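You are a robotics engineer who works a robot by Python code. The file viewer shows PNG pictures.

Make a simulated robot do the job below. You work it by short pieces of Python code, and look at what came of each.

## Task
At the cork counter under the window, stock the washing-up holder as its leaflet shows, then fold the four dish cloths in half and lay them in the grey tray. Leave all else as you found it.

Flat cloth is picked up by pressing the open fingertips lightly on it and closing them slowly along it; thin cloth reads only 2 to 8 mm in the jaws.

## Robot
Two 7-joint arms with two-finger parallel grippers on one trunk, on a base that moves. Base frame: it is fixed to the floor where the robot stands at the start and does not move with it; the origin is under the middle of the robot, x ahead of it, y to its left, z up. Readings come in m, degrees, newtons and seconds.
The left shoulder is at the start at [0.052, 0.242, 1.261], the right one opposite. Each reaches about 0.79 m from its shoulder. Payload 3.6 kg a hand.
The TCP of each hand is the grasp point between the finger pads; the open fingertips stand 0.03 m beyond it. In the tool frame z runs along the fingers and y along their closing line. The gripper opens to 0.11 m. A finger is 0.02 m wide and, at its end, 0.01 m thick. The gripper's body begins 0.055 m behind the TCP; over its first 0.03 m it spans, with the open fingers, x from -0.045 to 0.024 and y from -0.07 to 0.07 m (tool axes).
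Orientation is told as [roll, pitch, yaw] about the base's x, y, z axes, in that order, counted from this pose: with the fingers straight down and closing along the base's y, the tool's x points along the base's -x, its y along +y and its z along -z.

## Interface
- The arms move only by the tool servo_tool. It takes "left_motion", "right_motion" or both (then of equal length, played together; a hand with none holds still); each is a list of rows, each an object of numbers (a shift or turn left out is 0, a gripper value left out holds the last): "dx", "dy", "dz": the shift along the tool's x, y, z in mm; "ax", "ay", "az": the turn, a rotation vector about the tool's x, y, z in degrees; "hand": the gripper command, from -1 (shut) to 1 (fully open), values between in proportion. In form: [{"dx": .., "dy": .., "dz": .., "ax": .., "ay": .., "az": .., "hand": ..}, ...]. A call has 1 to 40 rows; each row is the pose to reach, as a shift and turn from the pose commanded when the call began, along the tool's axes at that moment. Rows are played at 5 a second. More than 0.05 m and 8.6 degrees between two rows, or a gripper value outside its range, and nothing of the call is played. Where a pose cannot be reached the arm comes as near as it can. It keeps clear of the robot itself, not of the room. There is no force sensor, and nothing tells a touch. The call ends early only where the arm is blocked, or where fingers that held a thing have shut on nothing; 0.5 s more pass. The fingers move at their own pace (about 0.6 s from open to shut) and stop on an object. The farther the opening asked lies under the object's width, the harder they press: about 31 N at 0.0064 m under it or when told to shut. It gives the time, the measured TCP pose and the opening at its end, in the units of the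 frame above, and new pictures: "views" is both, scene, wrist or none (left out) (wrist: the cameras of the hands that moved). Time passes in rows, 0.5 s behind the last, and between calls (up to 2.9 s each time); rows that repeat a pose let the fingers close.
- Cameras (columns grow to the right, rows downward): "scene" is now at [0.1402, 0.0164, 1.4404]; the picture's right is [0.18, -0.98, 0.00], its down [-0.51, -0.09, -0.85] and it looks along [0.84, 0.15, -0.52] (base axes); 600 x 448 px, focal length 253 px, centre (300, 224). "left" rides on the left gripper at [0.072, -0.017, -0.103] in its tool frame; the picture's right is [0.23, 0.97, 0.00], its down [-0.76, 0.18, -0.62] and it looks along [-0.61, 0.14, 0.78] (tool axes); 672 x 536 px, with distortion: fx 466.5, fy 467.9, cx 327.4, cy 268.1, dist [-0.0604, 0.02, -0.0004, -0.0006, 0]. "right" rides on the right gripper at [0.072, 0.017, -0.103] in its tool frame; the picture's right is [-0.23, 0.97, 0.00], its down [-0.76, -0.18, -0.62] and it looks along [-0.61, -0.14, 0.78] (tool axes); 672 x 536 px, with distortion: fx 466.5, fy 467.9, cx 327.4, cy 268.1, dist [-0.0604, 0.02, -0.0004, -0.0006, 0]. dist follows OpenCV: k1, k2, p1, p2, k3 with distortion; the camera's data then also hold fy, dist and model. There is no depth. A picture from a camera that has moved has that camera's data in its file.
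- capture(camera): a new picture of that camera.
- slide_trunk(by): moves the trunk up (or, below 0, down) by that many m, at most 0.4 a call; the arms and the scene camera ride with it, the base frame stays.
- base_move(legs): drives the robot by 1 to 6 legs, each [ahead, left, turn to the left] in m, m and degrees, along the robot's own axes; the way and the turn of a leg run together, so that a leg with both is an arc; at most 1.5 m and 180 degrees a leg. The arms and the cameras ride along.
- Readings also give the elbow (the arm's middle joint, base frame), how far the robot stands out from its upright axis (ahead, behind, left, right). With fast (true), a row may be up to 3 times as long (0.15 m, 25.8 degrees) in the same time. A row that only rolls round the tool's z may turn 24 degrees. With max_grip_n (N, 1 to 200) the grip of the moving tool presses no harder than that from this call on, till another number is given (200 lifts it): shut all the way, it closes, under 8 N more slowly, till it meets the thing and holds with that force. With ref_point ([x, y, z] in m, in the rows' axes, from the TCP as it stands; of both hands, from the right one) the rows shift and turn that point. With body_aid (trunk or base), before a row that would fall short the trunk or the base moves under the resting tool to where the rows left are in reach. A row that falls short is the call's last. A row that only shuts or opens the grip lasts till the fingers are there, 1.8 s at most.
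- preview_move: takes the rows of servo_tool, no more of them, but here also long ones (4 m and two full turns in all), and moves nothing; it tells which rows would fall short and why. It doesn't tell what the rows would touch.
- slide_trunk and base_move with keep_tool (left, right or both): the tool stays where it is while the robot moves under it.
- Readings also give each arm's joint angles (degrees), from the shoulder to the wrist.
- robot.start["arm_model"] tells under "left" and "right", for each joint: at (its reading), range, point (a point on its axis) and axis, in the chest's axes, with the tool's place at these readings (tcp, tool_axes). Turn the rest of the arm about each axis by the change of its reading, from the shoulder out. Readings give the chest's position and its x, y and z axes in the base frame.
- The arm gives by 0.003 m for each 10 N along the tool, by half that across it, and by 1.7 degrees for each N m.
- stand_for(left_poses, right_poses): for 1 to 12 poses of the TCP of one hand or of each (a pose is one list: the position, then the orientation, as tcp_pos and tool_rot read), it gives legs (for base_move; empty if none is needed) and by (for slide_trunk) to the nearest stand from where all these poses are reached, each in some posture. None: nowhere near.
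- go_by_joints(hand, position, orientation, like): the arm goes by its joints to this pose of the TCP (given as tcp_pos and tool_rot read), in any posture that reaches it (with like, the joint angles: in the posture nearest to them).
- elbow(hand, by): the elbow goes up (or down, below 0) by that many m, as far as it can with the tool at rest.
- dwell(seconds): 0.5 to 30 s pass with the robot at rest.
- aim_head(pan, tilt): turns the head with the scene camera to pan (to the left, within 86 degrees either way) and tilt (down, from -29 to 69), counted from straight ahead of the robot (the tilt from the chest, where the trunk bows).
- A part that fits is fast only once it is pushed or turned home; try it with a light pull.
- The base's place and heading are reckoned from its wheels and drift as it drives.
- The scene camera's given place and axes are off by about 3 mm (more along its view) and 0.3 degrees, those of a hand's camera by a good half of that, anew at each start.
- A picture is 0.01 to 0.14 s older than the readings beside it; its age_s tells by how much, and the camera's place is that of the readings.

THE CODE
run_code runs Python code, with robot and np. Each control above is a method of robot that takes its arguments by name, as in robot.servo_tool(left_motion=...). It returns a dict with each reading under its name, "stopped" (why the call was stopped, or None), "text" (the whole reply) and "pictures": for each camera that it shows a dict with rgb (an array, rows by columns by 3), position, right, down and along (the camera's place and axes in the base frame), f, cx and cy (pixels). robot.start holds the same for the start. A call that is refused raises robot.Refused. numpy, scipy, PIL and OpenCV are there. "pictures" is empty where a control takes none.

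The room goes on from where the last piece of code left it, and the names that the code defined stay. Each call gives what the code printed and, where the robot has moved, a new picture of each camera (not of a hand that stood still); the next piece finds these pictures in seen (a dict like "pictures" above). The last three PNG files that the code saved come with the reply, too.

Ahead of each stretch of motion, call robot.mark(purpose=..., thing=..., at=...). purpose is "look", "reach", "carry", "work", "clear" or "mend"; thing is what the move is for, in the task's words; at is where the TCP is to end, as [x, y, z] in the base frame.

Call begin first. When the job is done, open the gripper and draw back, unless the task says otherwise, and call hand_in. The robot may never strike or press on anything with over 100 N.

Request:
begin()

```text
The code runs in /workdir/runs/start0.
time: 0.0
left_tcp_pos: [0.3444, 0.4158, 0.9786]
left_tool_rot: [-0.1, -0.4, -0.1]
left_grip_width: 0.1102
left_joint angles: [-29.3, 108.4, 5.7, 120.0, 106.7, -65.9, 54.8]
left_elbow: [0.1329, 0.537, 1.328]
right_tcp_pos: [0.4756, 0.0284, 0.9983]
right_tool_rot: [-0.3, -0.2, -0.1]
right_grip_width: 0.1102
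right_joint angles: [94.1, 3.4, -102.3, 76.6, -116.1, 93.1, -134.6]
right_elbow: [0.3649, -0.232, 1.2491]
trunk travel left (down, up): [-0.376, 0.388]
robot x, y, heading: [0.0036, -0.0031, 0.2]
stands out: [0.53, 0.27, 0.61, 0.3]
chest position: [0.0324, 0.0002, 1.262]
chest axes: [[0.9961, 0.0, -0.0887], [0.0, 1.0, -0.0002], [0.0887, 0.0002, 0.9961]]
head pan, tilt: [10.3, 31.2]
at 0 s; pictures: scene, right, left
```

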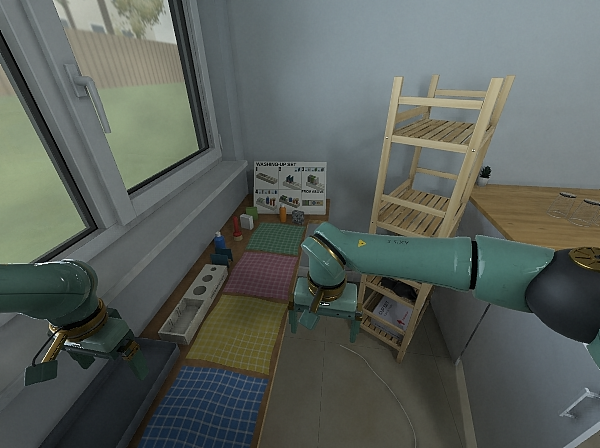

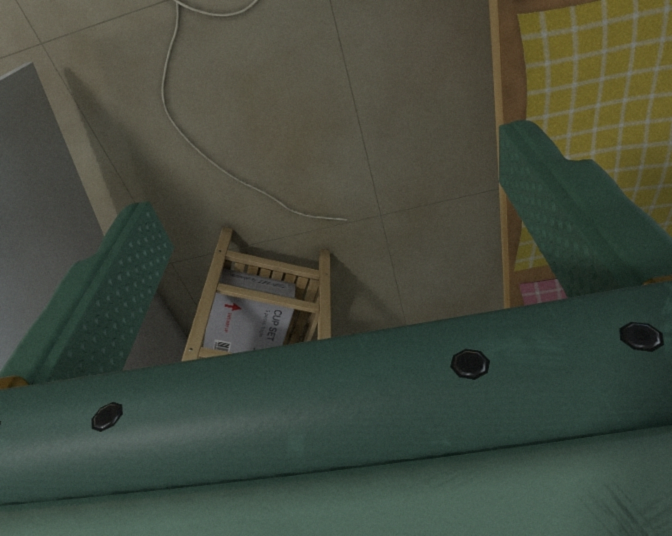

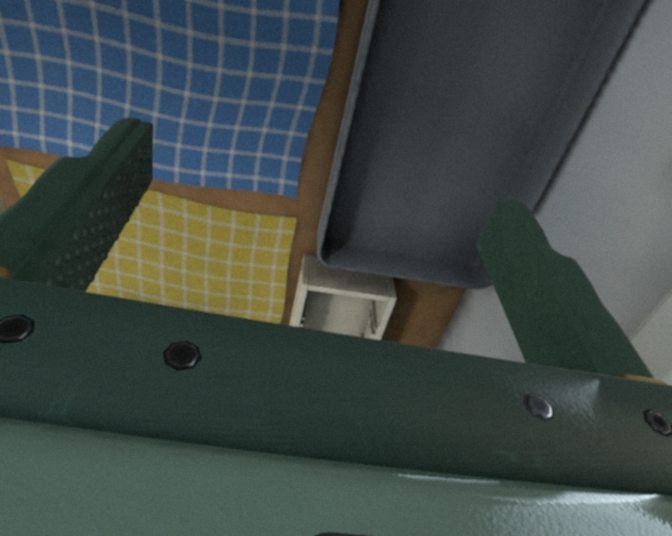

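```python
import cv2, json
from PIL import Image
s=robot.start
for k,v in s.items():
    if k not in('pictures','text'): print(k,v)
for k,p in s['pictures'].items():
    print(k,{a:b for a,b in p.items() if a!='rgb'})
def crop(p,box,sc,name):
    im=p['rgb'] if isinstance(p,dict) else p
    x0,y0,x1,y1=box
    c=cv2.resize(im[y0:y1,x0:x1],None,fx=sc,fy=sc,interpolation=cv2.INTER_CUBIC)
    Image.fromarray(c).save(name)
crop(s['pictures']['scene'],(190,150,350,290),7,'a.png')
crop(s['pictures']['scene'],(50,220,330,448),4,'b.png')
```

```text
stopped None
time 0.0
left_tcp_pos [0.3444, 0.4158, 0.9786]
left_tool_rot [-0.1, -0.4, -0.1]
left_grip_width 0.1102
left_joint angles [-29.3, 108.4, 5.7, 120.0, 106.7, -65.9, 54.8]
left_elbow [0.1329, 0.537, 1.328]
right_tcp_pos [0.4756, 0.0284, 0.9983]
right_tool_rot [-0.3, -0.2, -0.1]
right_grip_width 0.1102
right_joint angles [94.1, 3.4, -102.3, 76.6, -116.1, 93.1, -134.6]
right_elbow [0.3649, -0.232, 1.2491]
trunk travel left (down, up) [-0.376, 0.388]
robot x, y, heading [0.0036, -0.0031, 0.2]
stands out [0.53, 0.27, 0.61, 0.3]
chest position [0.0324, 0.0002, 1.262]
chest axes [[0.9961, 0.0, -0.0887], [0.0, 1.0, -0.0002], [0.0887, 0.0002, 0.9961]]
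head pan, tilt [10.3, 31.2]
arm_model {'left': {'at': [-29.3, 108.41, 5.68, 119.96, 106.71, -65.95, 54.8], 'range': [[-66.0, 170.0], [-23.0, 147.0], [-147.0, 147.0], [2.0, 144.0], [-164.0, 164.0], [-164.0, 164.0], [-172.0, 172.0]], 'point': [[0.0194, 0.1734, 0.0003], [0.0194, 0.2414, 0.0003], [0.0339, 0.3302, 0.0261], [0.0942, 0.5365, 0.0745], [0.1773, 0.5139, 0.0306], [0.3173, 0.4158, -0.0651], [0.3225, 0.4157, -0.1198]], 'axis': [[0.0, -1.0, -0.0002], [0.8723, 0.0001, -0.489], [-0.1544, -0.9488, -0.2757], [-0.3754, 0.3145, -0.8719], [-0.7147, 0.5008, 0.4883], [-0.7535, -0.4966, 0.4308], [-0.0961, 0.0021, 0.9954]], 'slides': [False, False, False, False, False, False, False], 'tcp': [0.3355, 0.4154, -0.2542], 'tool_axes': [[-0.9954, 0.0021, -0.0961], [0.0023, 1.0, -0.0019], [0.0961, -0.0021, -0.9954]]}, 'right': {'at': [94.09, 3.44, -102.33, 76.6, -116.15, 93.1, -134.62], 'range': [[-66.0, 170.0], [-23.0, 147.0], [-147.0, 147.0], [2.0, 144.0], [-164.0, 164.0], [-164.0, 164.0], [-172.0, 172.0]], 'point': [[0.0194, -0.174, 0.0002], [0.0194, -0.242, 0.0002], [0.1126, -0.2476, 0.0069], [0.3322, -0.2323, 0.0164], [0.3878, -0.1544, 0.0027], [0.447, 0.0287, -0.0338], [0.4521, 0.0284, -0.0886]], 'axis': [[0.0, -1.0, -0.0002], [0.0717, 0.0002, -0.9974], [0.9956, -0.06, 0.0716], [-0.0573, 0.213, 0.9754], [0.3024, 0.9348, -0.1864], [-0.5664, 0.6073, -0.5571], [0.092, -0.004, -0.9958]], 'slides': [False, False, False, False, False, False, False], 'tcp': [0.4645, 0.0279, -0.223], 'tool_axes': [[-0.9958, 0.0017, -0.092], [0.002, 1.0, -0.0039], [0.092, -0.004, -0.9958]]}}
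scene {'position': array([0.1402, 0.0164, 1.4404]), 'right': array([ 1.790e-01, -9.839e-01,  1.000e-04]), 'down': array([-0.5108, -0.093 , -0.8547]), 'along': array([ 0.8409,  0.1529, -0.5192]), 'f': 253.1, 'cx': 300.0, 'cy': 224.0, 'age_s': 0.032}
right {'position': array([0.4021, 0.0453, 1.1022]), 'right': array([ 0.2295,  0.9734, -0.0025]), 'down': array([ 0.759 , -0.1774,  0.6265]), 'along': array([ 0.6093, -0.1456, -0.7795]), 'f': 466.5, 'cx': 327.4, 'cy': 268.1, 'fy': 467.9, 'dist': array([-0.0604,  0.02  , -0.0004, -0.0006,  0.    ]), 'model': 'radial', 'age_s': 0.035}
left {'position': array([0.2718, 0.3978, 1.0817]), 'right': array([-0.2246,  0.9744, -0.0028]), 'down': array([0.7573, 0.1764, 0.6287]), 'along': array([ 0.6132,  0.139 , -0.7776]), 'f': 466.5, 'cx': 327.4, 'cy': 268.1, 'fy': 467.9, 'dist': array([-0.0604,  0.02  , -0.0004, -0.0006,  0.    ]), 'model': 'radial', 'age_s': 0.046}
at 0 s; pictures: a.png, b.png
```

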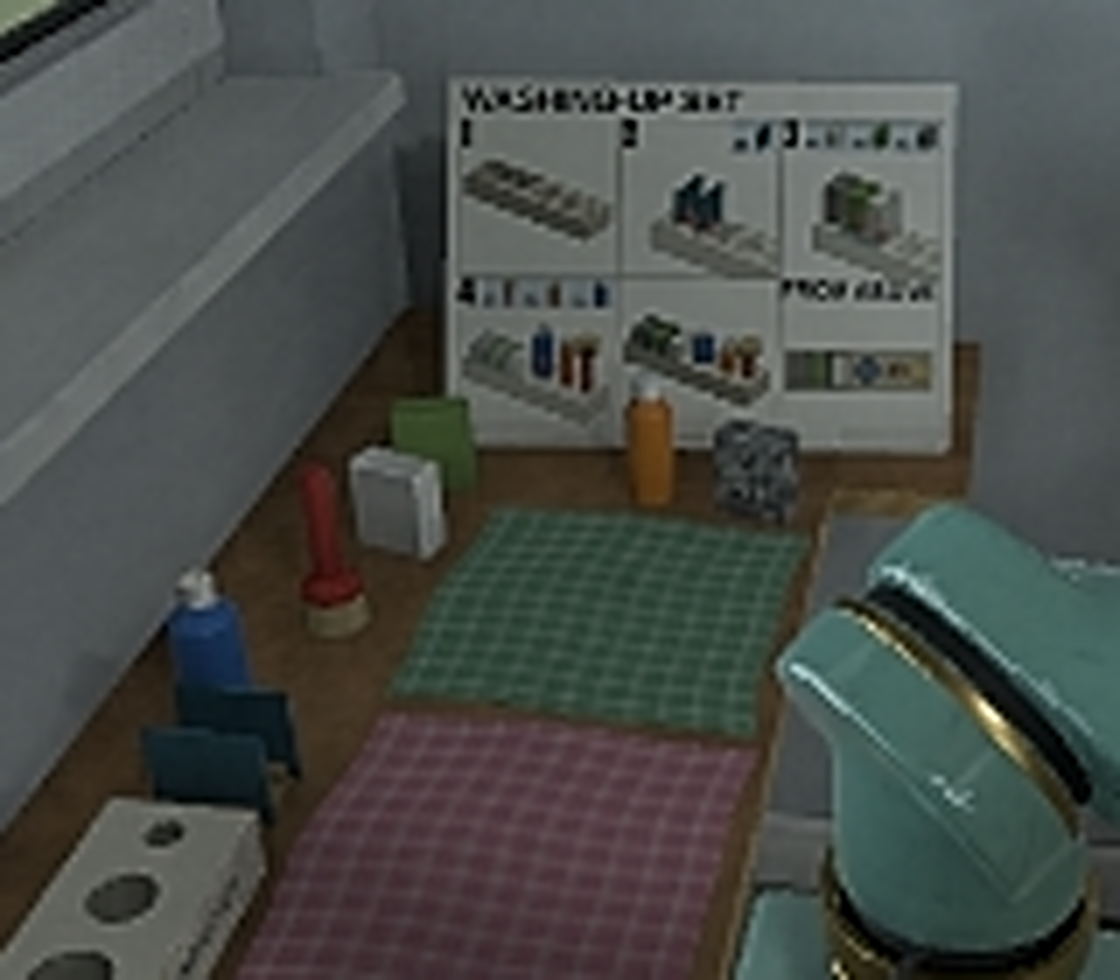

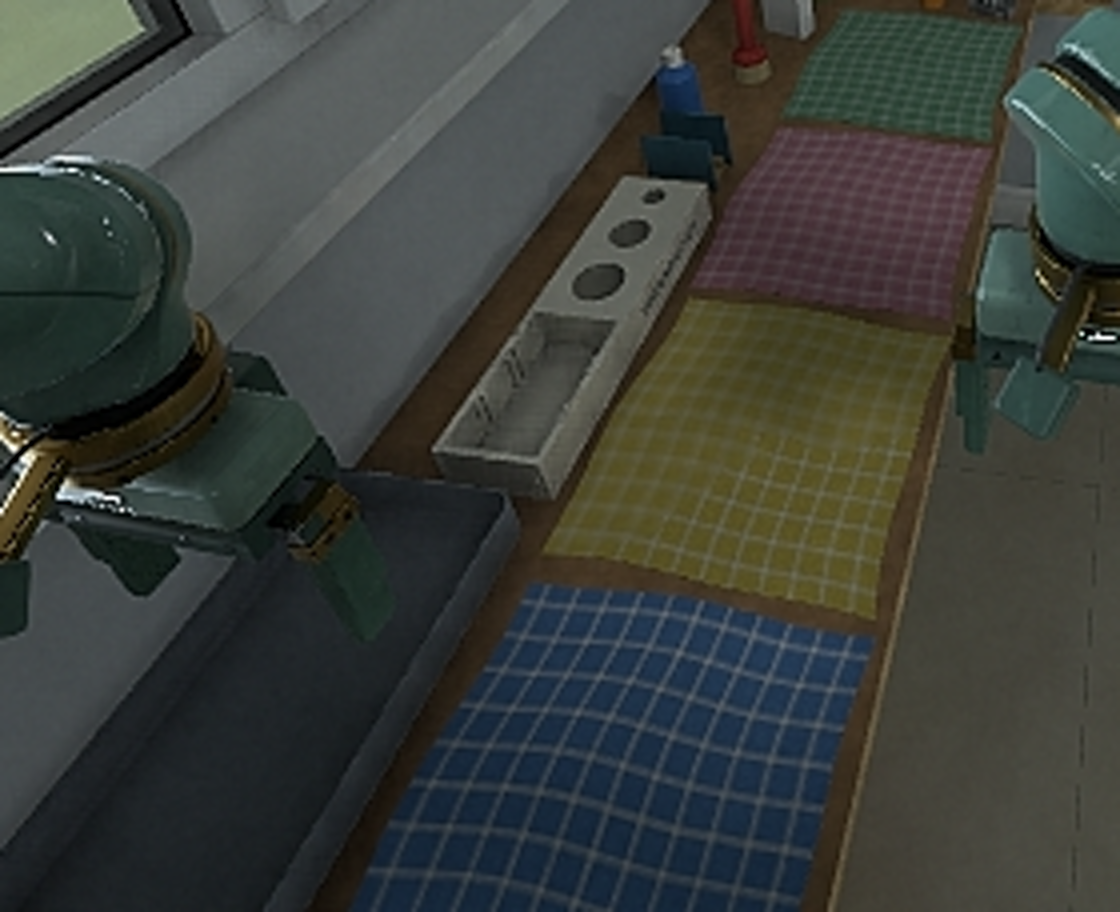

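```python
from scipy.spatial.transform import Rotation as Rot
np.set_printoptions(precision=4,suppress=True,linewidth=160)
def ray(p,u,v):
    if 'dist' in p:
        K=np.array([[p['f'],0,p['cx']],[0,p['fy'],p['cy']],[0,0,1]])
        q=cv2.undistortPoints(np.array([[[u,v]]],float),K,np.array(p['dist']))[0,0]
    else: q=np.array([(u-p['cx'])/p['f'],(v-p['cy'])/p['f']])
    d=q[0]*np.array(p['right'])+q[1]*np.array(p['down'])+np.array(p['along'])
    return np.array(p['position']),d/np.linalg.norm(d)
def onz(p,u,v,z):
    o,d=ray(p,u,v); return o+d*(z-o[2])/d[2]
def proj(p,X):
    X=np.atleast_2d(np.array(X,float))-np.array(p['position'])
    x=X@np.array(p['right']);y=X@np.array(p['down']);z=X@np.array(p['along'])
    x=x/z;y=y/z
    if 'dist' in p:
        k1,k2,p1,p2,k3=p['dist'];r2=x*x+y*y
        f=1+k1*r2+k2*r2*r2+k3*r2**3
        x,y=x*f+2*p1*x*y+p2*(r2+2*x*x),y*f+p1*(r2+2*y*y)+2*p2*x*y
        return np.c_[p['f']*x+p['cx'],p['fy']*y+p['cy']]
    return np.c_[p['f']*x+p['cx'],p['f']*y+p['cy']]
def tri(obs):
    A=np.zeros((3,3));b=np.zeros(3);rs=[]
    for p,u,v in obs:
        o,d=ray(p,u,v);M=np.eye(3)-np.outer(d,d);A+=M;b+=M@o;rs.append((o,M))
    X=np.linalg.solve(A,b)
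    return X,[round(float(np.linalg.norm(M@(X-o))),4) for o,M in rs]
S0=s['pictures']['scene'];L0=s['pictures']['left'];R0=s['pictures']['right']
# yellow near-left corner, blue far-left corner
print(tri([(S0,50+545/4,220+553/4),(L0,297,218)]))
print(tri([(S0,50+530/4,220+586/4),(L0,297,196)]))
print(tri([(S0,50+876/4,220+618/4),(L0,6,160),(R0,518,14)]))
robot.mark(purpose='look',thing='cork counter',at=[0.3444,0.4158,0.9786])
r=robot.aim_head(pan=35,tilt=62)
S1=r['pictures']['scene']
crop(S1,(0,0,600,448),2,'a.png')
```

```text
(array([0.5045, 0.4217, 0.7195]), [0.0014, 0.0014])
(array([0.4796, 0.4172, 0.7225]), [0.0019, 0.0019])
(array([0.4993, 0.168 , 0.7233]), [0.0007, 0.002, 0.0026])
at 1 s; pictures: scene, a.png
```

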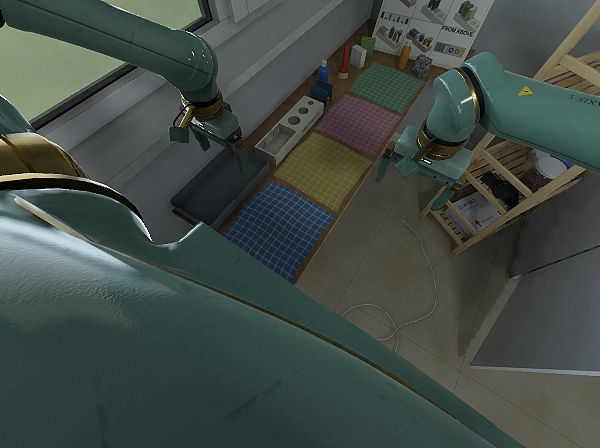

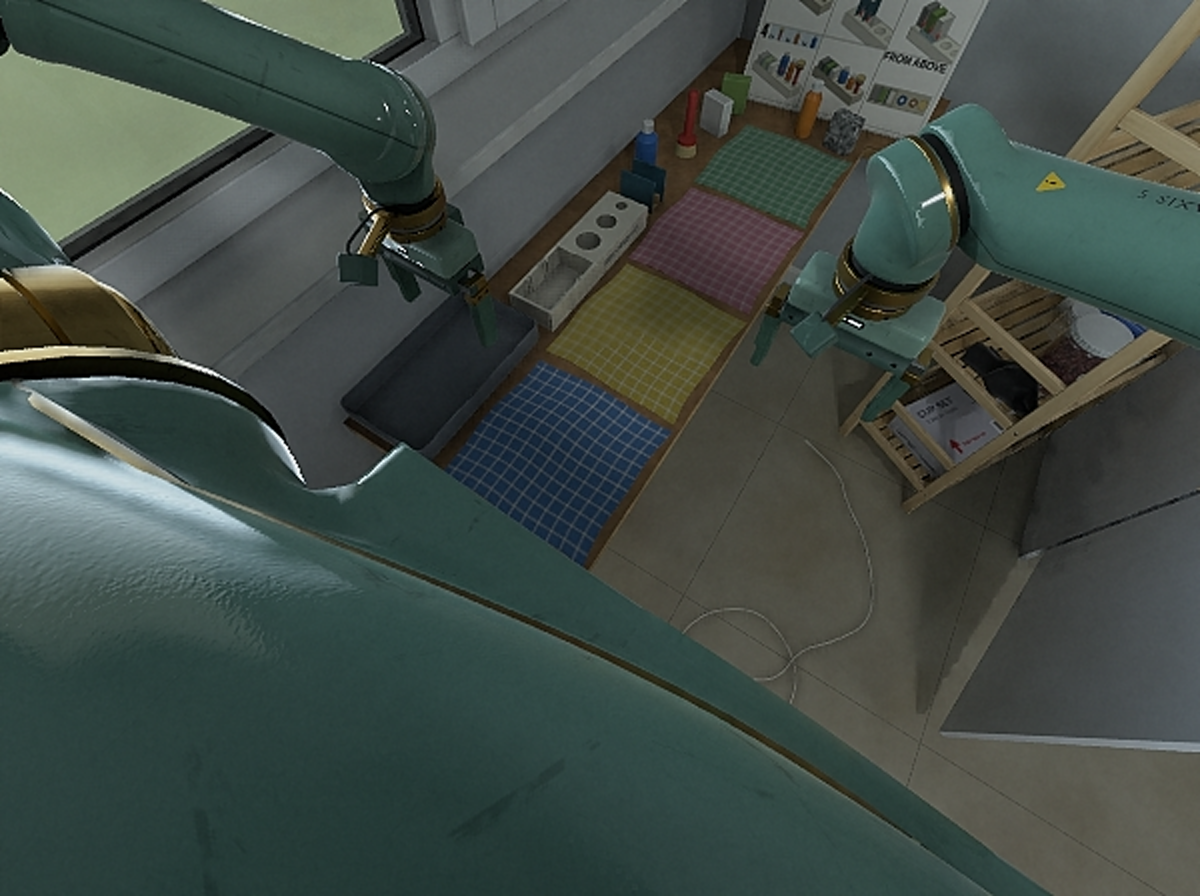

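```python
def ortho(p,z,xr,yr,res,name=None,grid=0.1):
    # image: up = +x, left = +y
    xs=np.arange(xr[1],xr[0],-res);ys=np.arange(yr[1],yr[0],-res)
    XX,YY=np.meshgrid(xs,ys,indexing='ij')
    P=np.c_[XX.ravel(),YY.ravel(),np.full(XX.size,z)]
    uv=proj(p,P); 
    dd=(P-np.array(p['position']));dz=dd@np.array(p['along'])
    bad=dz<0.35*np.linalg.norm(dd,axis=1)
    uv[bad]=-100
    im=cv2.remap(p['rgb'],uv[:,0].reshape(XX.shape).astype(np.float32),uv[:,1].reshape(XX.shape).astype(np.float32),cv2.INTER_CUBIC)
    im=np.clip(255*(im/255.)**0.75,0,255).astype(np.uint8)
    if grid:
        ov=im.copy()
        for x in np.arange(np.ceil(xr[0]/grid),np.floor(xr[1]/grid)+1)*grid:
            r_=int(round((xr[1]-x)/res));cv2.line(ov,(0,r_),(im.shape[1],r_),(255,255,0),1)
        for y in np.arange(np.ceil(yr[0]/grid),np.floor(yr[1]/grid)+1)*grid:
            c_=int(round((yr[1]-y)/res));cv2.line(ov,(c_,0),(c_,im.shape[0]),(255,255,0),1)
        im=cv2.addWeighted(im,0.7,ov,0.3,0)
        for x in np.arange(np.ceil(xr[0]/grid),np.floor(xr[1]/grid)+1)*grid:
            r_=int(round((xr[1]-x)/res));cv2.putText(im,'%.2f'%x,(0,r_-2),0,0.4,(255,255,0),1)
        for y in np.arange(np.ceil(yr[0]/grid),np.floor(yr[1]/grid)+1)*grid:
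            c_=int(round((yr[1]-y)/res));cv2.putText(im,'%.2f'%y,(c_+2,12),0,0.4,(255,255,0),1)
    if name: Image.fromarray(im).save(name)
    return im
a=ortho(S0,0.72,(0.1,1.6),(0.0,0.8),0.0015)
b=ortho(S1,0.72,(0.1,1.6),(0.0,0.8),0.0015)
Image.fromarray(np.hstack([a,b])).save('a.png')
r=robot.aim_head(pan=-50,tilt=45)
S2=r['pictures']['scene']
a=ortho(S1,0.0,(-0.5,1.8),(-1.3,0.7),0.003,grid=0.2)
b=ortho(S2,0.0,(-0.5,1.8),(-1.3,0.7),0.003,grid=0.2)
Image.fromarray(np.hstack([a,b])).save('b.png')
crop(S2,(0,0,600,448),2,'c.png')
```

```text
at 3 s; pictures: scene, a.png, b.png, c.png
```

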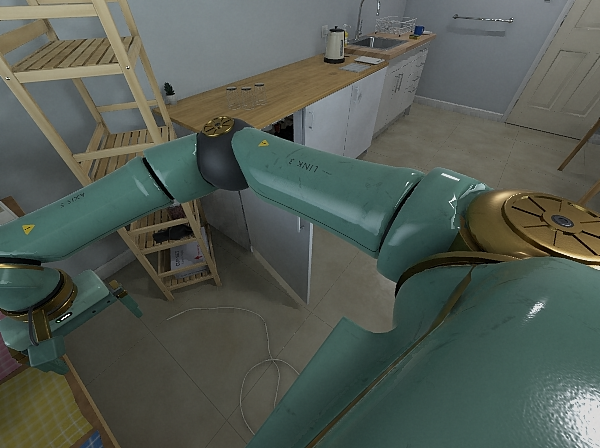

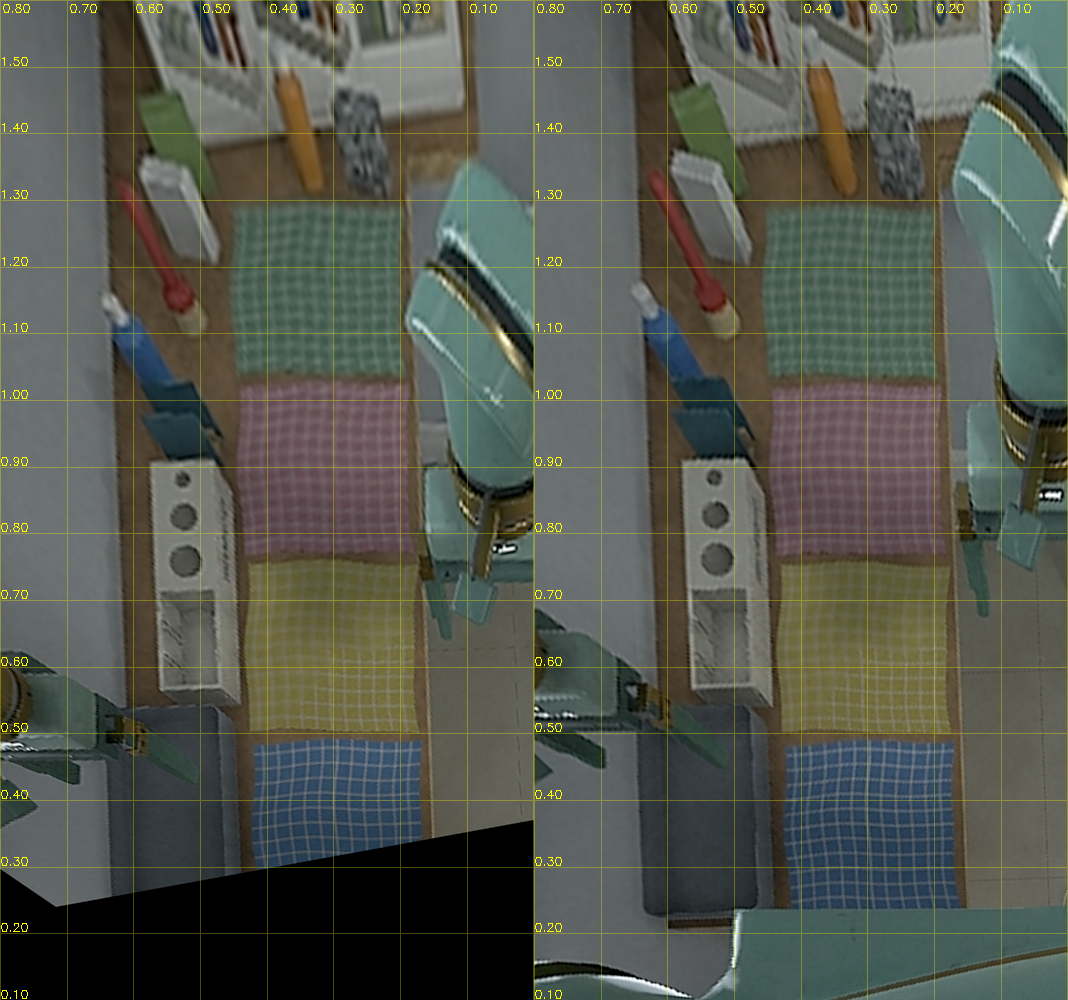

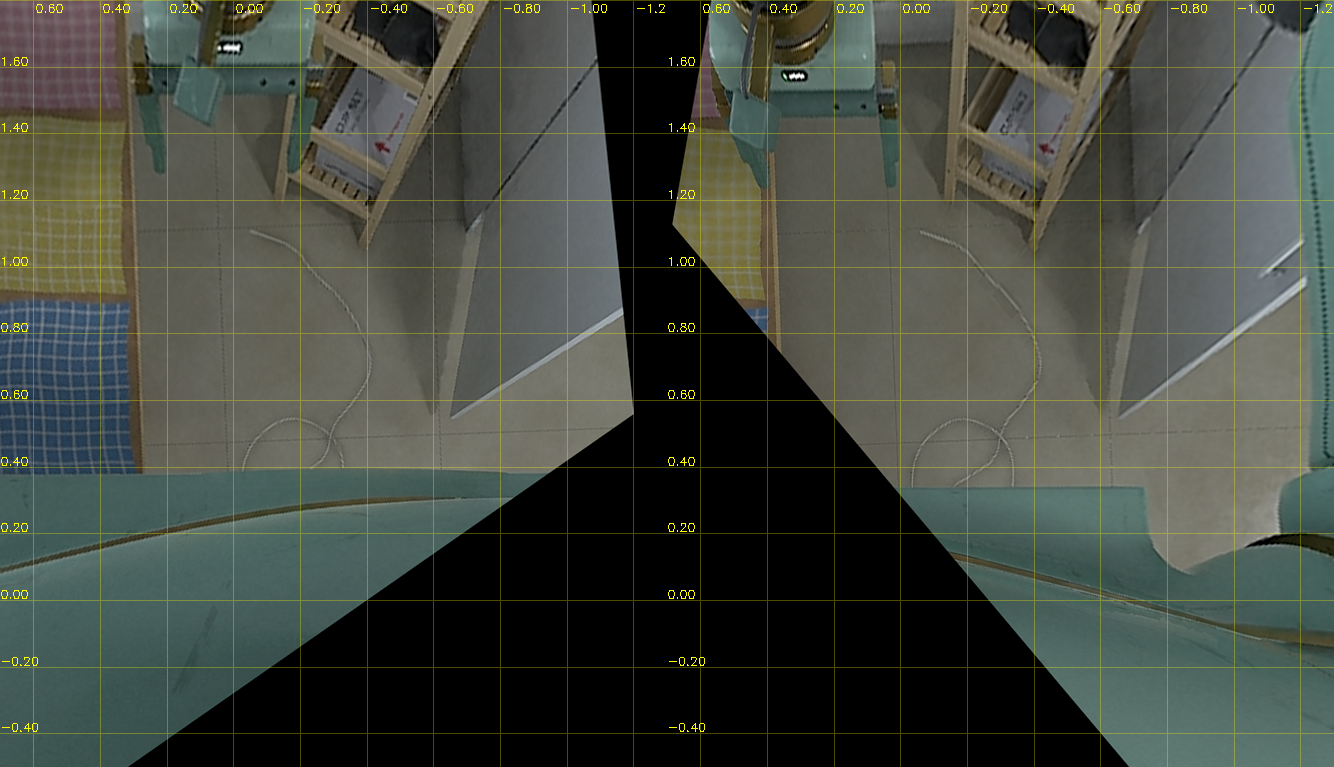

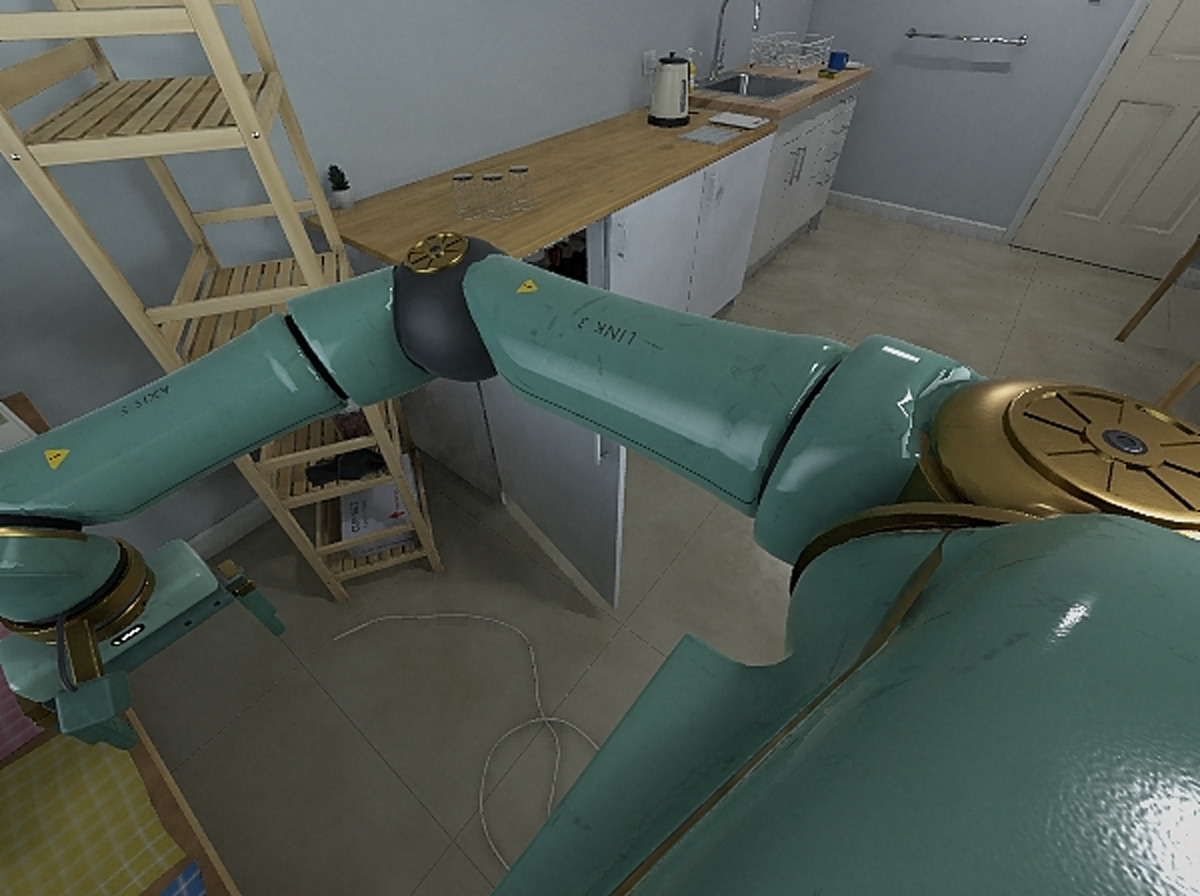

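```python
print(r['text'])
for name,kw in [
 ('L all',dict(left_poses=[[1.33,0.33,0.8,0,0,0],[1.3,0.5,0.8,0,0,0],[0.58,0.49,0.8,0,0,0]])),
 ('R all',dict(right_poses=[[1.33,0.33,0.8,0,0,90],[1.3,0.5,0.8,0,0,90],[0.58,0.49,0.8,0,0,90]])),
 ('L div',dict(left_poses=[[0.92,0.5,0.78,0,0,90],[0.6,0.49,0.78,0,0,90]])),
 ('R div',dict(right_poses=[[0.92,0.5,0.78,0,0,90],[0.6,0.49,0.78,0,0,90]])),
 ('cloth',dict(left_poses=[[0.25,0.53,0.76,0,0,90],[0.25,0.2,0.75,0,0,90]],right_poses=[[0.48,0.53,0.76,0,0,90],[0.48,0.2,0.75,0,0,90]])),
 ]:
    try:
        q=robot.stand_for(**kw);print(name,q)
    except Exception as e: print(name,e)
print(robot.preview_move(left_motion=[dict(dx=-200,dz=230)]))
print(robot.preview_move(left_motion=[dict(dx=-300,dz=230)]))
print(robot.preview_move(left_motion=[dict(dx=-400,dz=230)]))
print(robot.preview_move(left_motion=[dict(dx=-500,dz=230)]))
```

```text
time: 3.4
left_tcp_pos: [0.3444, 0.4158, 0.9786]
left_tool_rot: [-0.1, -0.4, -0.1]
left_grip_width: 0.1102
left_joint angles: [-29.3, 108.4, 5.7, 120.0, 106.7, -65.9, 54.8]
left_elbow: [0.1329, 0.537, 1.328]
right_tcp_pos: [0.4756, 0.0284, 0.9983]
right_tool_rot: [-0.3, -0.2, -0.1]
right_grip_width: 0.1102
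right_joint angles: [94.1, 3.4, -102.3, 76.6, -116.1, 93.1, -134.6]
right_elbow: [0.3649, -0.232, 1.2491]
trunk travel left (down, up): [-0.376, 0.388]
robot x, y, heading: [0.0036, -0.0031, 0.2]
stands out: [0.53, 0.27, 0.61, 0.3]
chest position: [0.0324, 0.0002, 1.262]
chest axes: [[0.9961, 0.0, -0.0887], [0.0, 1.0, -0.0002], [0.0887, 0.0002, 0.9961]]
head pan, tilt: [-49.9, 45.0]
L all {'stopped': None, 'text': 'legs: [[0.75, 0.075, 0.0]]\nby: -0.2', 'legs': [[0.75, 0.075, 0.0]], 'by': -0.2, 'pictures': {}}
R all {'stopped': None, 'text': 'legs: [[0.675, 0.075, 0.0], [0.0, 0.0, 90.0]]\nby: -0.2', 'legs': [[0.675, 0.075, 0.0], [0.0, 0.0, 90.0]], 'by': -0.2, 'pictures': {}}
L div {'stopped': None, 'text': 'legs: [[0.45, 0.0, 0.0]]\nby: -0.2', 'legs': [[0.45, 0.0, 0.0]], 'by': -0.2, 'pictures': {}}
R div {'stopped': None, 'text': 'legs: [[0.375, 0.075, 0.0], [0.0, 0.0, 90.0]]\nby: -0.2', 'legs': [[0.375, 0.075, 0.0], [0.0, 0.0, 90.0]], 'by': -0.2, 'pictures': {}}
cloth {'stopped': None, 'text': 'legs: [[-0.075, 0.225, 0.0], [0.0, 0.0, 30.0]]\nby: -0.2', 'legs': [[-0.075, 0.225, 0.0], [0.0, 0.0, 30.0]], 'by': -0.2, 'pictures': {}}
{'stopped': None, 'text': 'left hand would fall short: row 1 (row 1: joint 1 at its end (1 is at the shoulder); short by 0.158 m and 0.0 degrees; the last pose is in reach with the trunk moved by -0.1 m; with body_aid the robot looks for a place from which the rows are in reach)', 'left hand would fall short': 'row 1 (row 1: joint 1 at its end (1 is at the shoulder); short by 0.158 m and 0.0 degrees; the last pose is in reach with the trunk moved by -0.1 m; with body_aid the robot looks for a place from which the rows are in reach)', 'pictures': {}}
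{'stopped': None, 'text': 'left hand would fall short: row 1 (row 1: joint 1, 2 at its end (1 is at the shoulder); short by 0.22 m and 0.0 degrees; the last pose is in reach with the trunk moved by -0.25 m; with body_aid the robot looks for a place from which the rows are in reach)', 'left hand would fall short': 'row 1 (row 1: joint 1, 2 at its end (1 is at the shoulder); short by 0.22 m and 0.0 degrees; the last pose is in reach with the trunk moved by -0.25 m; with body_aid the robot looks for a place from which the rows are in reach)', 'pictures': {}}
{'stopped': None, 'text': 'left hand would fall short: row 1 (row 1: joint 1, 2 at its end (1 is at the shoulder); short by 0.295 m and 0.0 degrees; the last pose is in reach with the trunk moved by -0.3 m; with body_aid the robot looks for a place from which the rows are in reach)', 'left hand would fall short': 'row 1 (row 1: joint 1, 2 at its end (1 is at the shoulder); short by 0.295 m and 0.0 degrees; the last pose is in reach with the trunk moved by -0.3 m; with body_aid the robot looks for a place from which the rows are in reach)', 'pictures': {}}
{'stopped': None, 'text': 'left hand would fall short: row 1 (row 1: joint 1, 2 at its end (1 is at the shoulder); short by 0.377 m and 0.0 degrees; no clear posture reaches the last pose from here; it does with the base 0.2 m ahead and 0.0 to the left and the trunk moved by -0.3; with body_aid the robot looks for a place from which the rows are in reach)', 'left hand would fall short': 'row 1 (row 1: joint 1, 2 at its end (1 is at the shoulder); short by 0.377 m and 0.0 degrees; no clear posture reaches the last pose from here; it does with the base 0.2 m ahead and 0.0 to the left and the trunk moved by -0.3; with body_aid the robot looks for a place from which the rows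 are in reach)', 'pictures': {}}
at 3 s; pictures: scene
```

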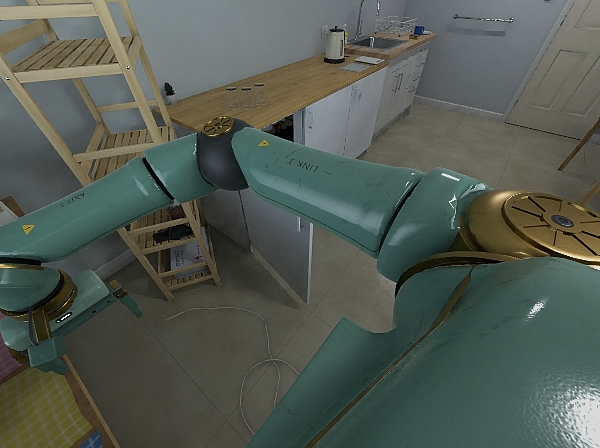

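```python
AM=s['arm_model']
def fk_chest(h,q):
    m=AM[h];R=np.eye(3);t=np.zeros(3);pts=[];axs=[]
    for i in range(7):
        a=np.array(m['axis'][i]);a=a/np.linalg.norm(a);p=np.array(m['point'][i])
        pts.append(R@p+t);axs.append(R@a)
        Ri=Rot.from_rotvec(a*np.radians(q[i]-m['at'][i])).as_matrix()
        t=t+R@(p-Ri@p);R=R@Ri
    return R@np.array(m['tcp'])+t,R@np.array(m['tool_axes']).T,np.array(pts),np.array(axs)
RD=np.diag([-1.,1,-1])
def rotm(rpy): return Rot.from_euler('xyz',rpy,degrees=True).as_matrix()@RD
def rpy(R): return Rot.from_matrix(R@RD).as_euler('xyz',degrees=True)
def chest(rd): return np.array(rd['chest position']),np.array(rd['chest axes']).T
def fk(h,q,ch):
    c,C=ch;p,R,pts,axs=fk_chest(h,q);return C@p+c,C@R,pts@C.T+c,axs@C.T
for h in('left','right'):
    p,R,pts,axs=fk(h,s[h+'_joint angles'],chest(s));print(p,rpy(R));print(pts)
    p,R,pts,axs=fk_chest(h,np.zeros(7));print('zero',p,'\n',pts,'\n',axs)
def draw(p,lines,name,sc=2,box=None,gam=0.8):
    im=p['rgb'];x0,y0,x1,y1=box or (0,0,im.shape[1],im.shape[0])
    im=cv2.resize(im[y0:y1,x0:x1],None,fx=sc,fy=sc,interpolation=cv2.INTER_CUBIC)
    im=np.clip(255*(im/255.)**gam,0,255).astype(np.uint8)
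    for L in lines:
        L=np.atleast_2d(np.array(L,float))
        if len(L)>1:
            L=np.vstack([np.linspace(L[i],L[i+1],8) for i in range(len(L)-1)])
        uv=(proj(p,L)-[x0,y0]+0.5)*sc-0.5
        if len(L)==1: cv2.drawMarker(im,tuple(int(round(a)) for a in uv[0]),(255,0,255),cv2.MARKER_CROSS,9,1)
        else: cv2.polylines(im,[np.round(uv*8).astype(np.int32)],False,(255,0,255),1,cv2.LINE_AA,3)
    if name: Image.fromarray(im).save(name)
    return im
lines=[[[1.19,-0.125,0],[1.19,-0.125,1.35]],[[1.065,-0.385,0],[1.065,-0.385,1.35]],[[0.52,-0.6,0.1],[0.52,-0.6,0.87]]]
draw(S0,lines,'a.png');draw(S2,lines,'b.png')
for p in (S0,S1,S2): print(p['position'])
```

```text
[0.3441 0.4152 0.979 ] [-0.1899 -0.4624 -0.1331]
[[0.0518 0.1736 1.2605]
 [0.0518 0.2416 1.2605]
 [0.0685 0.3304 1.2849]
 [0.1328 0.5367 1.3277]
 [0.2117 0.514  1.2766]
 [0.3426 0.4158 1.169 ]
 [0.343  0.4156 1.114 ]]
zero [ 0.0196  0.2416 -0.7897] 
 [[ 0.0194  0.1734  0.0003]
 [ 0.0194  0.2414  0.0003]
 [ 0.0195  0.2414 -0.0933]
 [ 0.0487  0.2414 -0.3117]
 [ 0.0195  0.2415 -0.4038]
 [ 0.0196  0.2416 -0.5997]
 [ 0.0195  0.2415 -0.6547]] 
 [[ 0.     -1.     -0.0002]
 [ 1.      0.      0.0004]
 [-0.0004 -0.0002  1.    ]
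 [-0.     -1.     -0.0003]
 [-0.0004 -0.0003  1.    ]
 [-0.0003 -0.8661  0.4999]
 [-0.0004 -0.0003  1.    ]]
[0.475  0.0285 0.9989] [-0.1974 -0.1551 -0.0862]
[[ 0.0517 -0.1738  1.2605]
 [ 0.0517 -0.2418  1.2605]
 [ 0.1452 -0.2473  1.259 ]
 [ 0.3648 -0.2319  1.249 ]
 [ 0.4189 -0.1539  1.2304]
 [ 0.4745  0.0292  1.1889]
 [ 0.4747  0.029   1.1339]]
zero [ 0.0198 -0.2417 -0.7899] 
 [[ 0.0194 -0.174   0.0002]
 [ 0.0194 -0.242   0.0002]
 [ 0.0195 -0.242  -0.0934]
 [ 0.0487 -0.2419 -0.3118]
 [ 0.0196 -0.2419 -0.404 ]
 [ 0.0197 -0.2418 -0.5999]
 [ 0.0197 -0.2417 -0.6549]] 
 [[ 0.     -1.     -0.0002]
 [-1.      0.     -0.0004]
 [ 0.0004  0.0002 -1.    ]
 [ 0.     -1.     -0.0002]
 [ 0.0005  0.0003 -1.    ]
 [ 0.0002 -0.8657 -0.5005]
 [ 0.0005  0.0003 -1.    ]]
[0.1402 0.0164 1.4404]
[0.1045 0.0371 1.3981]
[ 0.1041 -0.0619  1.4198]
at 3 s; pictures: a.png, b.png
```

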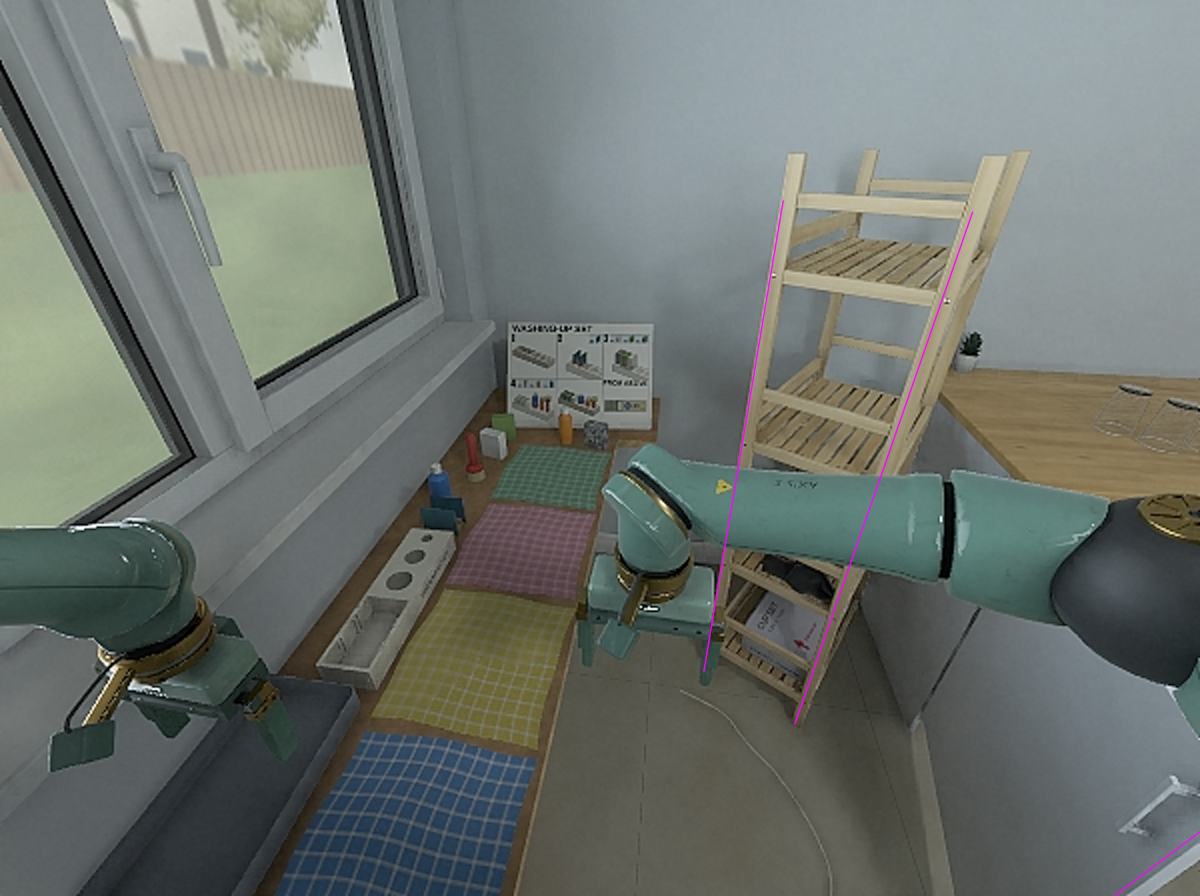

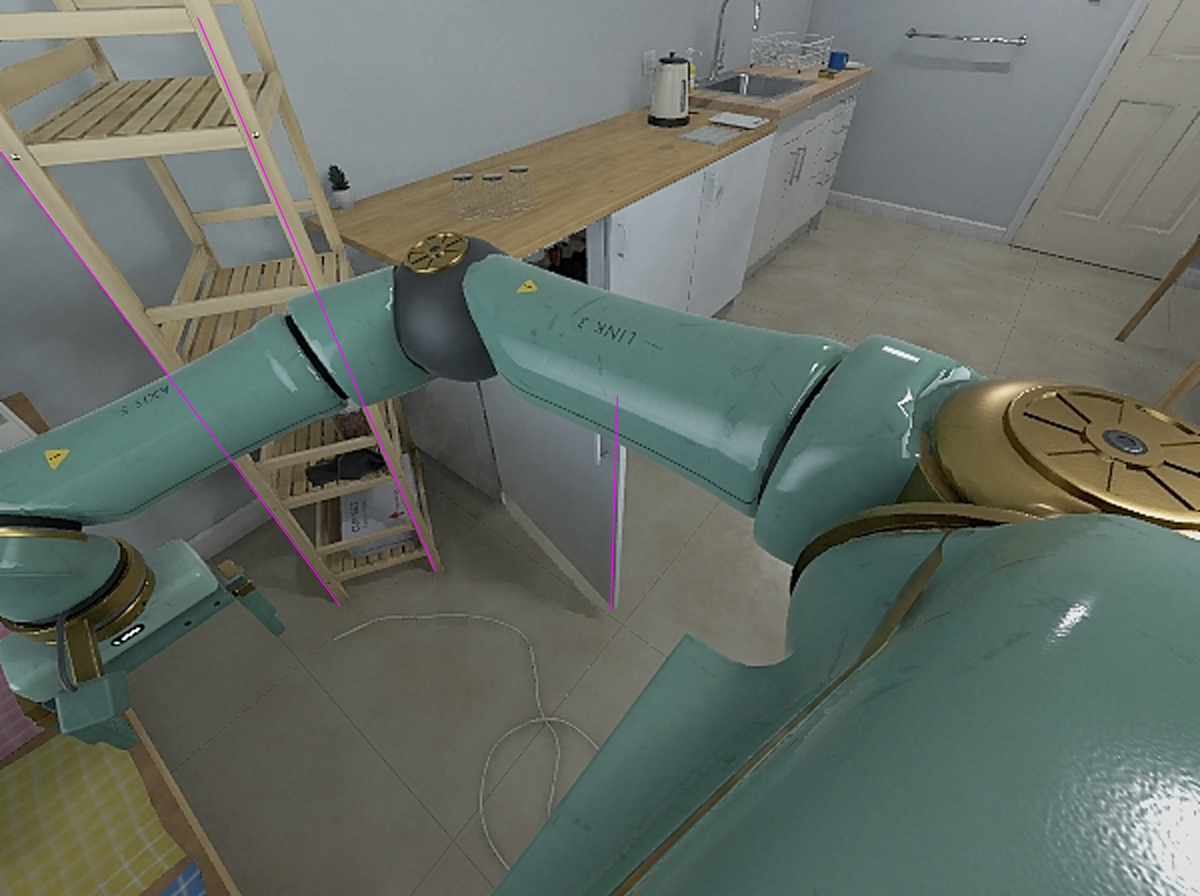

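```python
def legs_to(cur,targets):
    out=[];x,y,h=cur
    for (X,Y,H) in targets:
        c,s_=np.cos(np.radians(h)),np.sin(np.radians(h))
        d=np.array([c*(X-x)+s_*(Y-y),-s_*(X-x)+c*(Y-y)]);th=np.radians(H-h)
        if abs(th)>1e-4:
            ct=1/np.tan(th/2);d=th/2*np.array([[ct,1],[-1,ct]])@d
        out.append([round(float(d[0]),4),round(float(d[1]),4),round(float(H-h),2)]);x,y,h=X,Y,H
    return out
ST={}
def upd(r,show=True):
    for k,v in r.items():
        if k not in('pictures','text'): ST[k]=v
    if show:
        print('t',r.get('time'),'stopped',r.get('stopped'))
        for k in r:
            if k not in('pictures','text','time','stopped','chest axes'): print('  ',k,r[k])
    return r
upd(r,False)
robot.mark(purpose='reach',thing='washing-up holder',at=[0.69,0.19,0.998])
r=upd(robot.aim_head(pan=0,tilt=36),False)
lg=legs_to(ST['robot x, y, heading'],[(0.13,-0.16,0),(0.38,-0.16,45)]);print(lg)
r=upd(robot.base_move(legs=lg))
S3=r['pictures']['scene'];crop(S3,(0,0,600,448),2,'a.png')
```

```text
[[0.1261, -0.1571, -0.2], [0.237, -0.0982, 45.0]]
t 10.0 stopped None
   left_tcp_pos [0.3357, 0.3811, 0.9785]
   left_tool_rot [-0.1, -0.4, 44.0]
   left_grip_width 0.1102
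   left_joint angles [-29.4, 108.5, 5.8, 119.9, 106.8, -65.9, 54.7]
   left_elbow [0.0993, 0.3211, 1.3279]
   right_tcp_pos [0.6995, 0.1941, 0.9983]
   right_tool_rot [-0.3, -0.1, 44.0]
   right_grip_width 0.1102
   right_joint angles [94.1, 3.4, -102.3, 76.5, -116.1, 93.1, -134.7]
   right_elbow [0.8001, -0.07, 1.249]
   trunk travel left (down, up) [-0.376, 0.388]
   robot x, y, heading [0.3797, -0.1555, 44.0]
   stands out [0.53, 0.31, 0.61, 0.3]
   chest position [0.4006, -0.1345, 1.262]
   head pan, tilt [-0.1, 35.9]
at 10 s; pictures: scene, right, left, a.png
```

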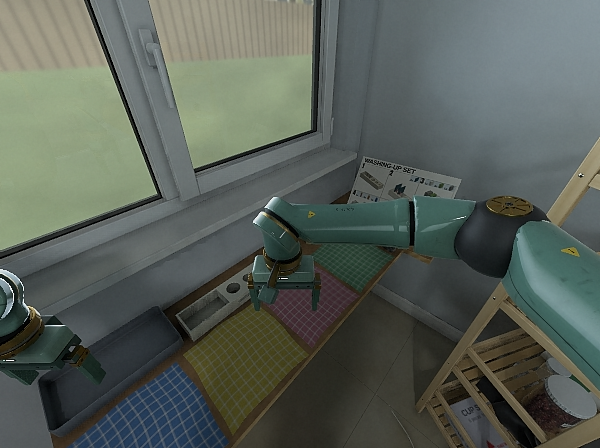

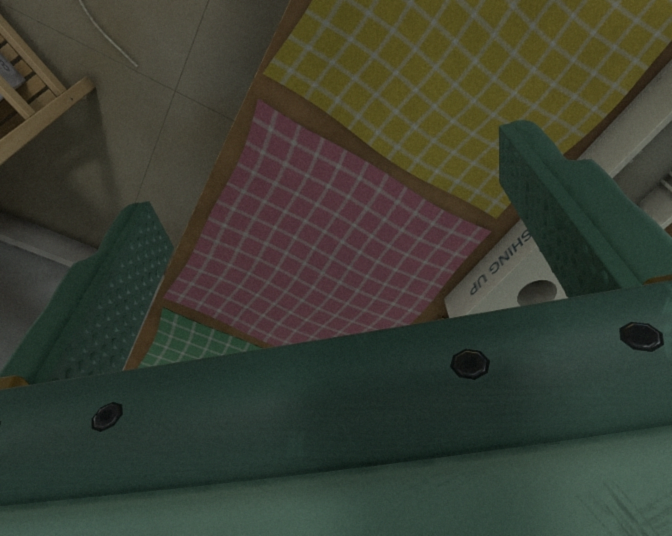

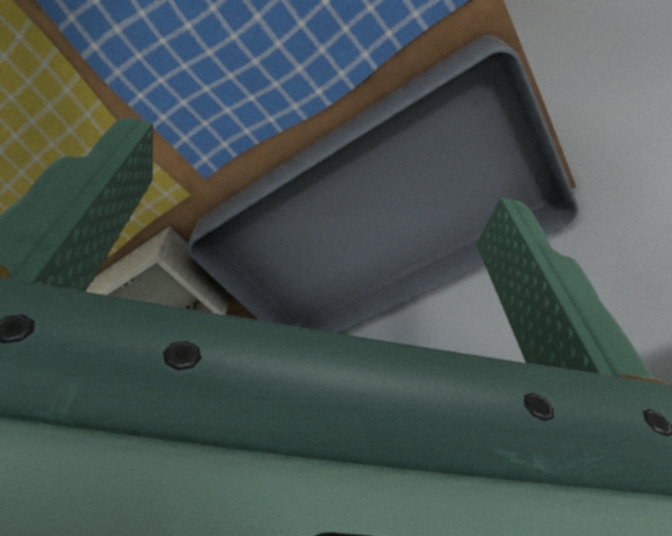

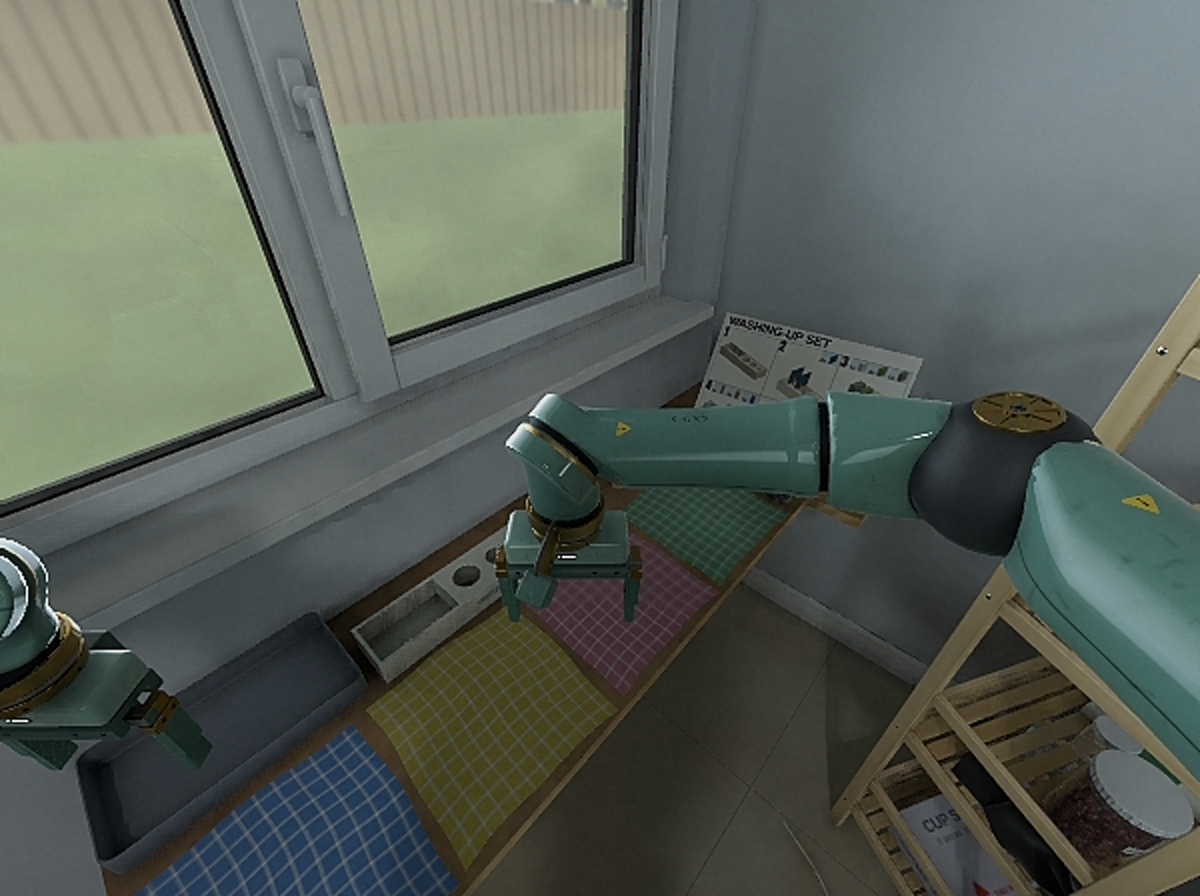

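```python
L3=r['pictures']['left'];R3=r['pictures']['right']
print('sill corner',tri([(S0,190+400/7,150+80/7),(S3,356.5,153.5)]))
print('leaflet TL',tri([(S0,190+447/7,150+78/7),(S3,363.5,156)]))
print('leaflet TR',tri([(S0,190+958/7,150+85/7),(S3,462,179)]))
print('yellow',tri([(S0,50+545/4,220+553/4),(L0,297,218),(L3,191,195),(S3,183,354.5)]))
# sill front edge: intersect planes
for z in (0.95,0.98,1.0):
    print(z,onz(S0,190+0/7,150+470/7,z),onz(S0,190+400/7,150+80/7,z),onz(S3,50,312,z),onz(S3,356.5,153.5,z))
a=ortho(S3,0.72,(0.1,1.6),(0.0,0.8),0.0015)
b=ortho(S1,0.72,(0.1,1.6),(0.0,0.8),0.0015)
Image.fromarray(np.hstack([a,b])).save('a.png')
```

```text
Traceback (most recent call last):
  File "code7", line 2, in <module>
    L3=r['pictures']['left'];R3=r['pictures']['right']
       ~~~~~~~~~~~~~^^^^^^^^
KeyError: 'left'
at 10 s; pictures: none, as the robot has not moved
```

```python
L3=seen['left'];R3=seen['right']
print('sill corner',tri([(S0,190+400/7,150+80/7),(S3,356.5,153.5)]))
print('leaflet TL',tri([(S0,190+447/7,150+78/7),(S3,363.5,156)]))
print('leaflet TR',tri([(S0,190+958/7,150+85/7),(S3,462,179)]))
print('yellow',tri([(S0,50+545/4,220+553/4),(L0,297,218),(L3,191,195),(S3,183,354.5)]))
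for z in (0.95,0.98,1.0):
    print(z,onz(S0,190+0/7,150+470/7,z),onz(S0,190+400/7,150+80/7,z),onz(S3,50,312,z),onz(S3,356.5,153.5,z))
a=ortho(S3,0.72,(0.1,1.6),(0.0,0.8),0.0015)
b=ortho(S1,0.72,(0.1,1.6),(0.0,0.8),0.0015)
Image.fromarray(np.hstack([a,b])).save('a.png')
```

```text
sill corner (array([1.5954, 0.6135, 0.9591]), [0.0007, 0.0007])
leaflet TL (array([1.577 , 0.5617, 0.9672]), [0.0017, 0.0017])
leaflet TR (array([1.6316, 0.1234, 0.9695]), [0.0012, 0.0012])
yellow (array([0.5069, 0.4232, 0.7209]), [0.0045, 0.0018, 0.0045, 0.0019])
0.95 [0.9082 0.5927 0.95  ] [1.621  0.6238 0.95  ] [0.3378 0.5688 0.95  ] [1.6186 0.6278 0.95  ]
0.98 [0.8613 0.5575 0.98  ] [1.5304 0.5866 0.98  ] [0.3465 0.5298 0.98  ] [1.5477 0.585  0.98  ]
1.0 [0.8299 0.534  1.    ] [1.47   0.5618 1.    ] [0.3523 0.5037 1.    ] [1.5005 0.5566 1.    ]
at 10 s; pictures: a.png
```

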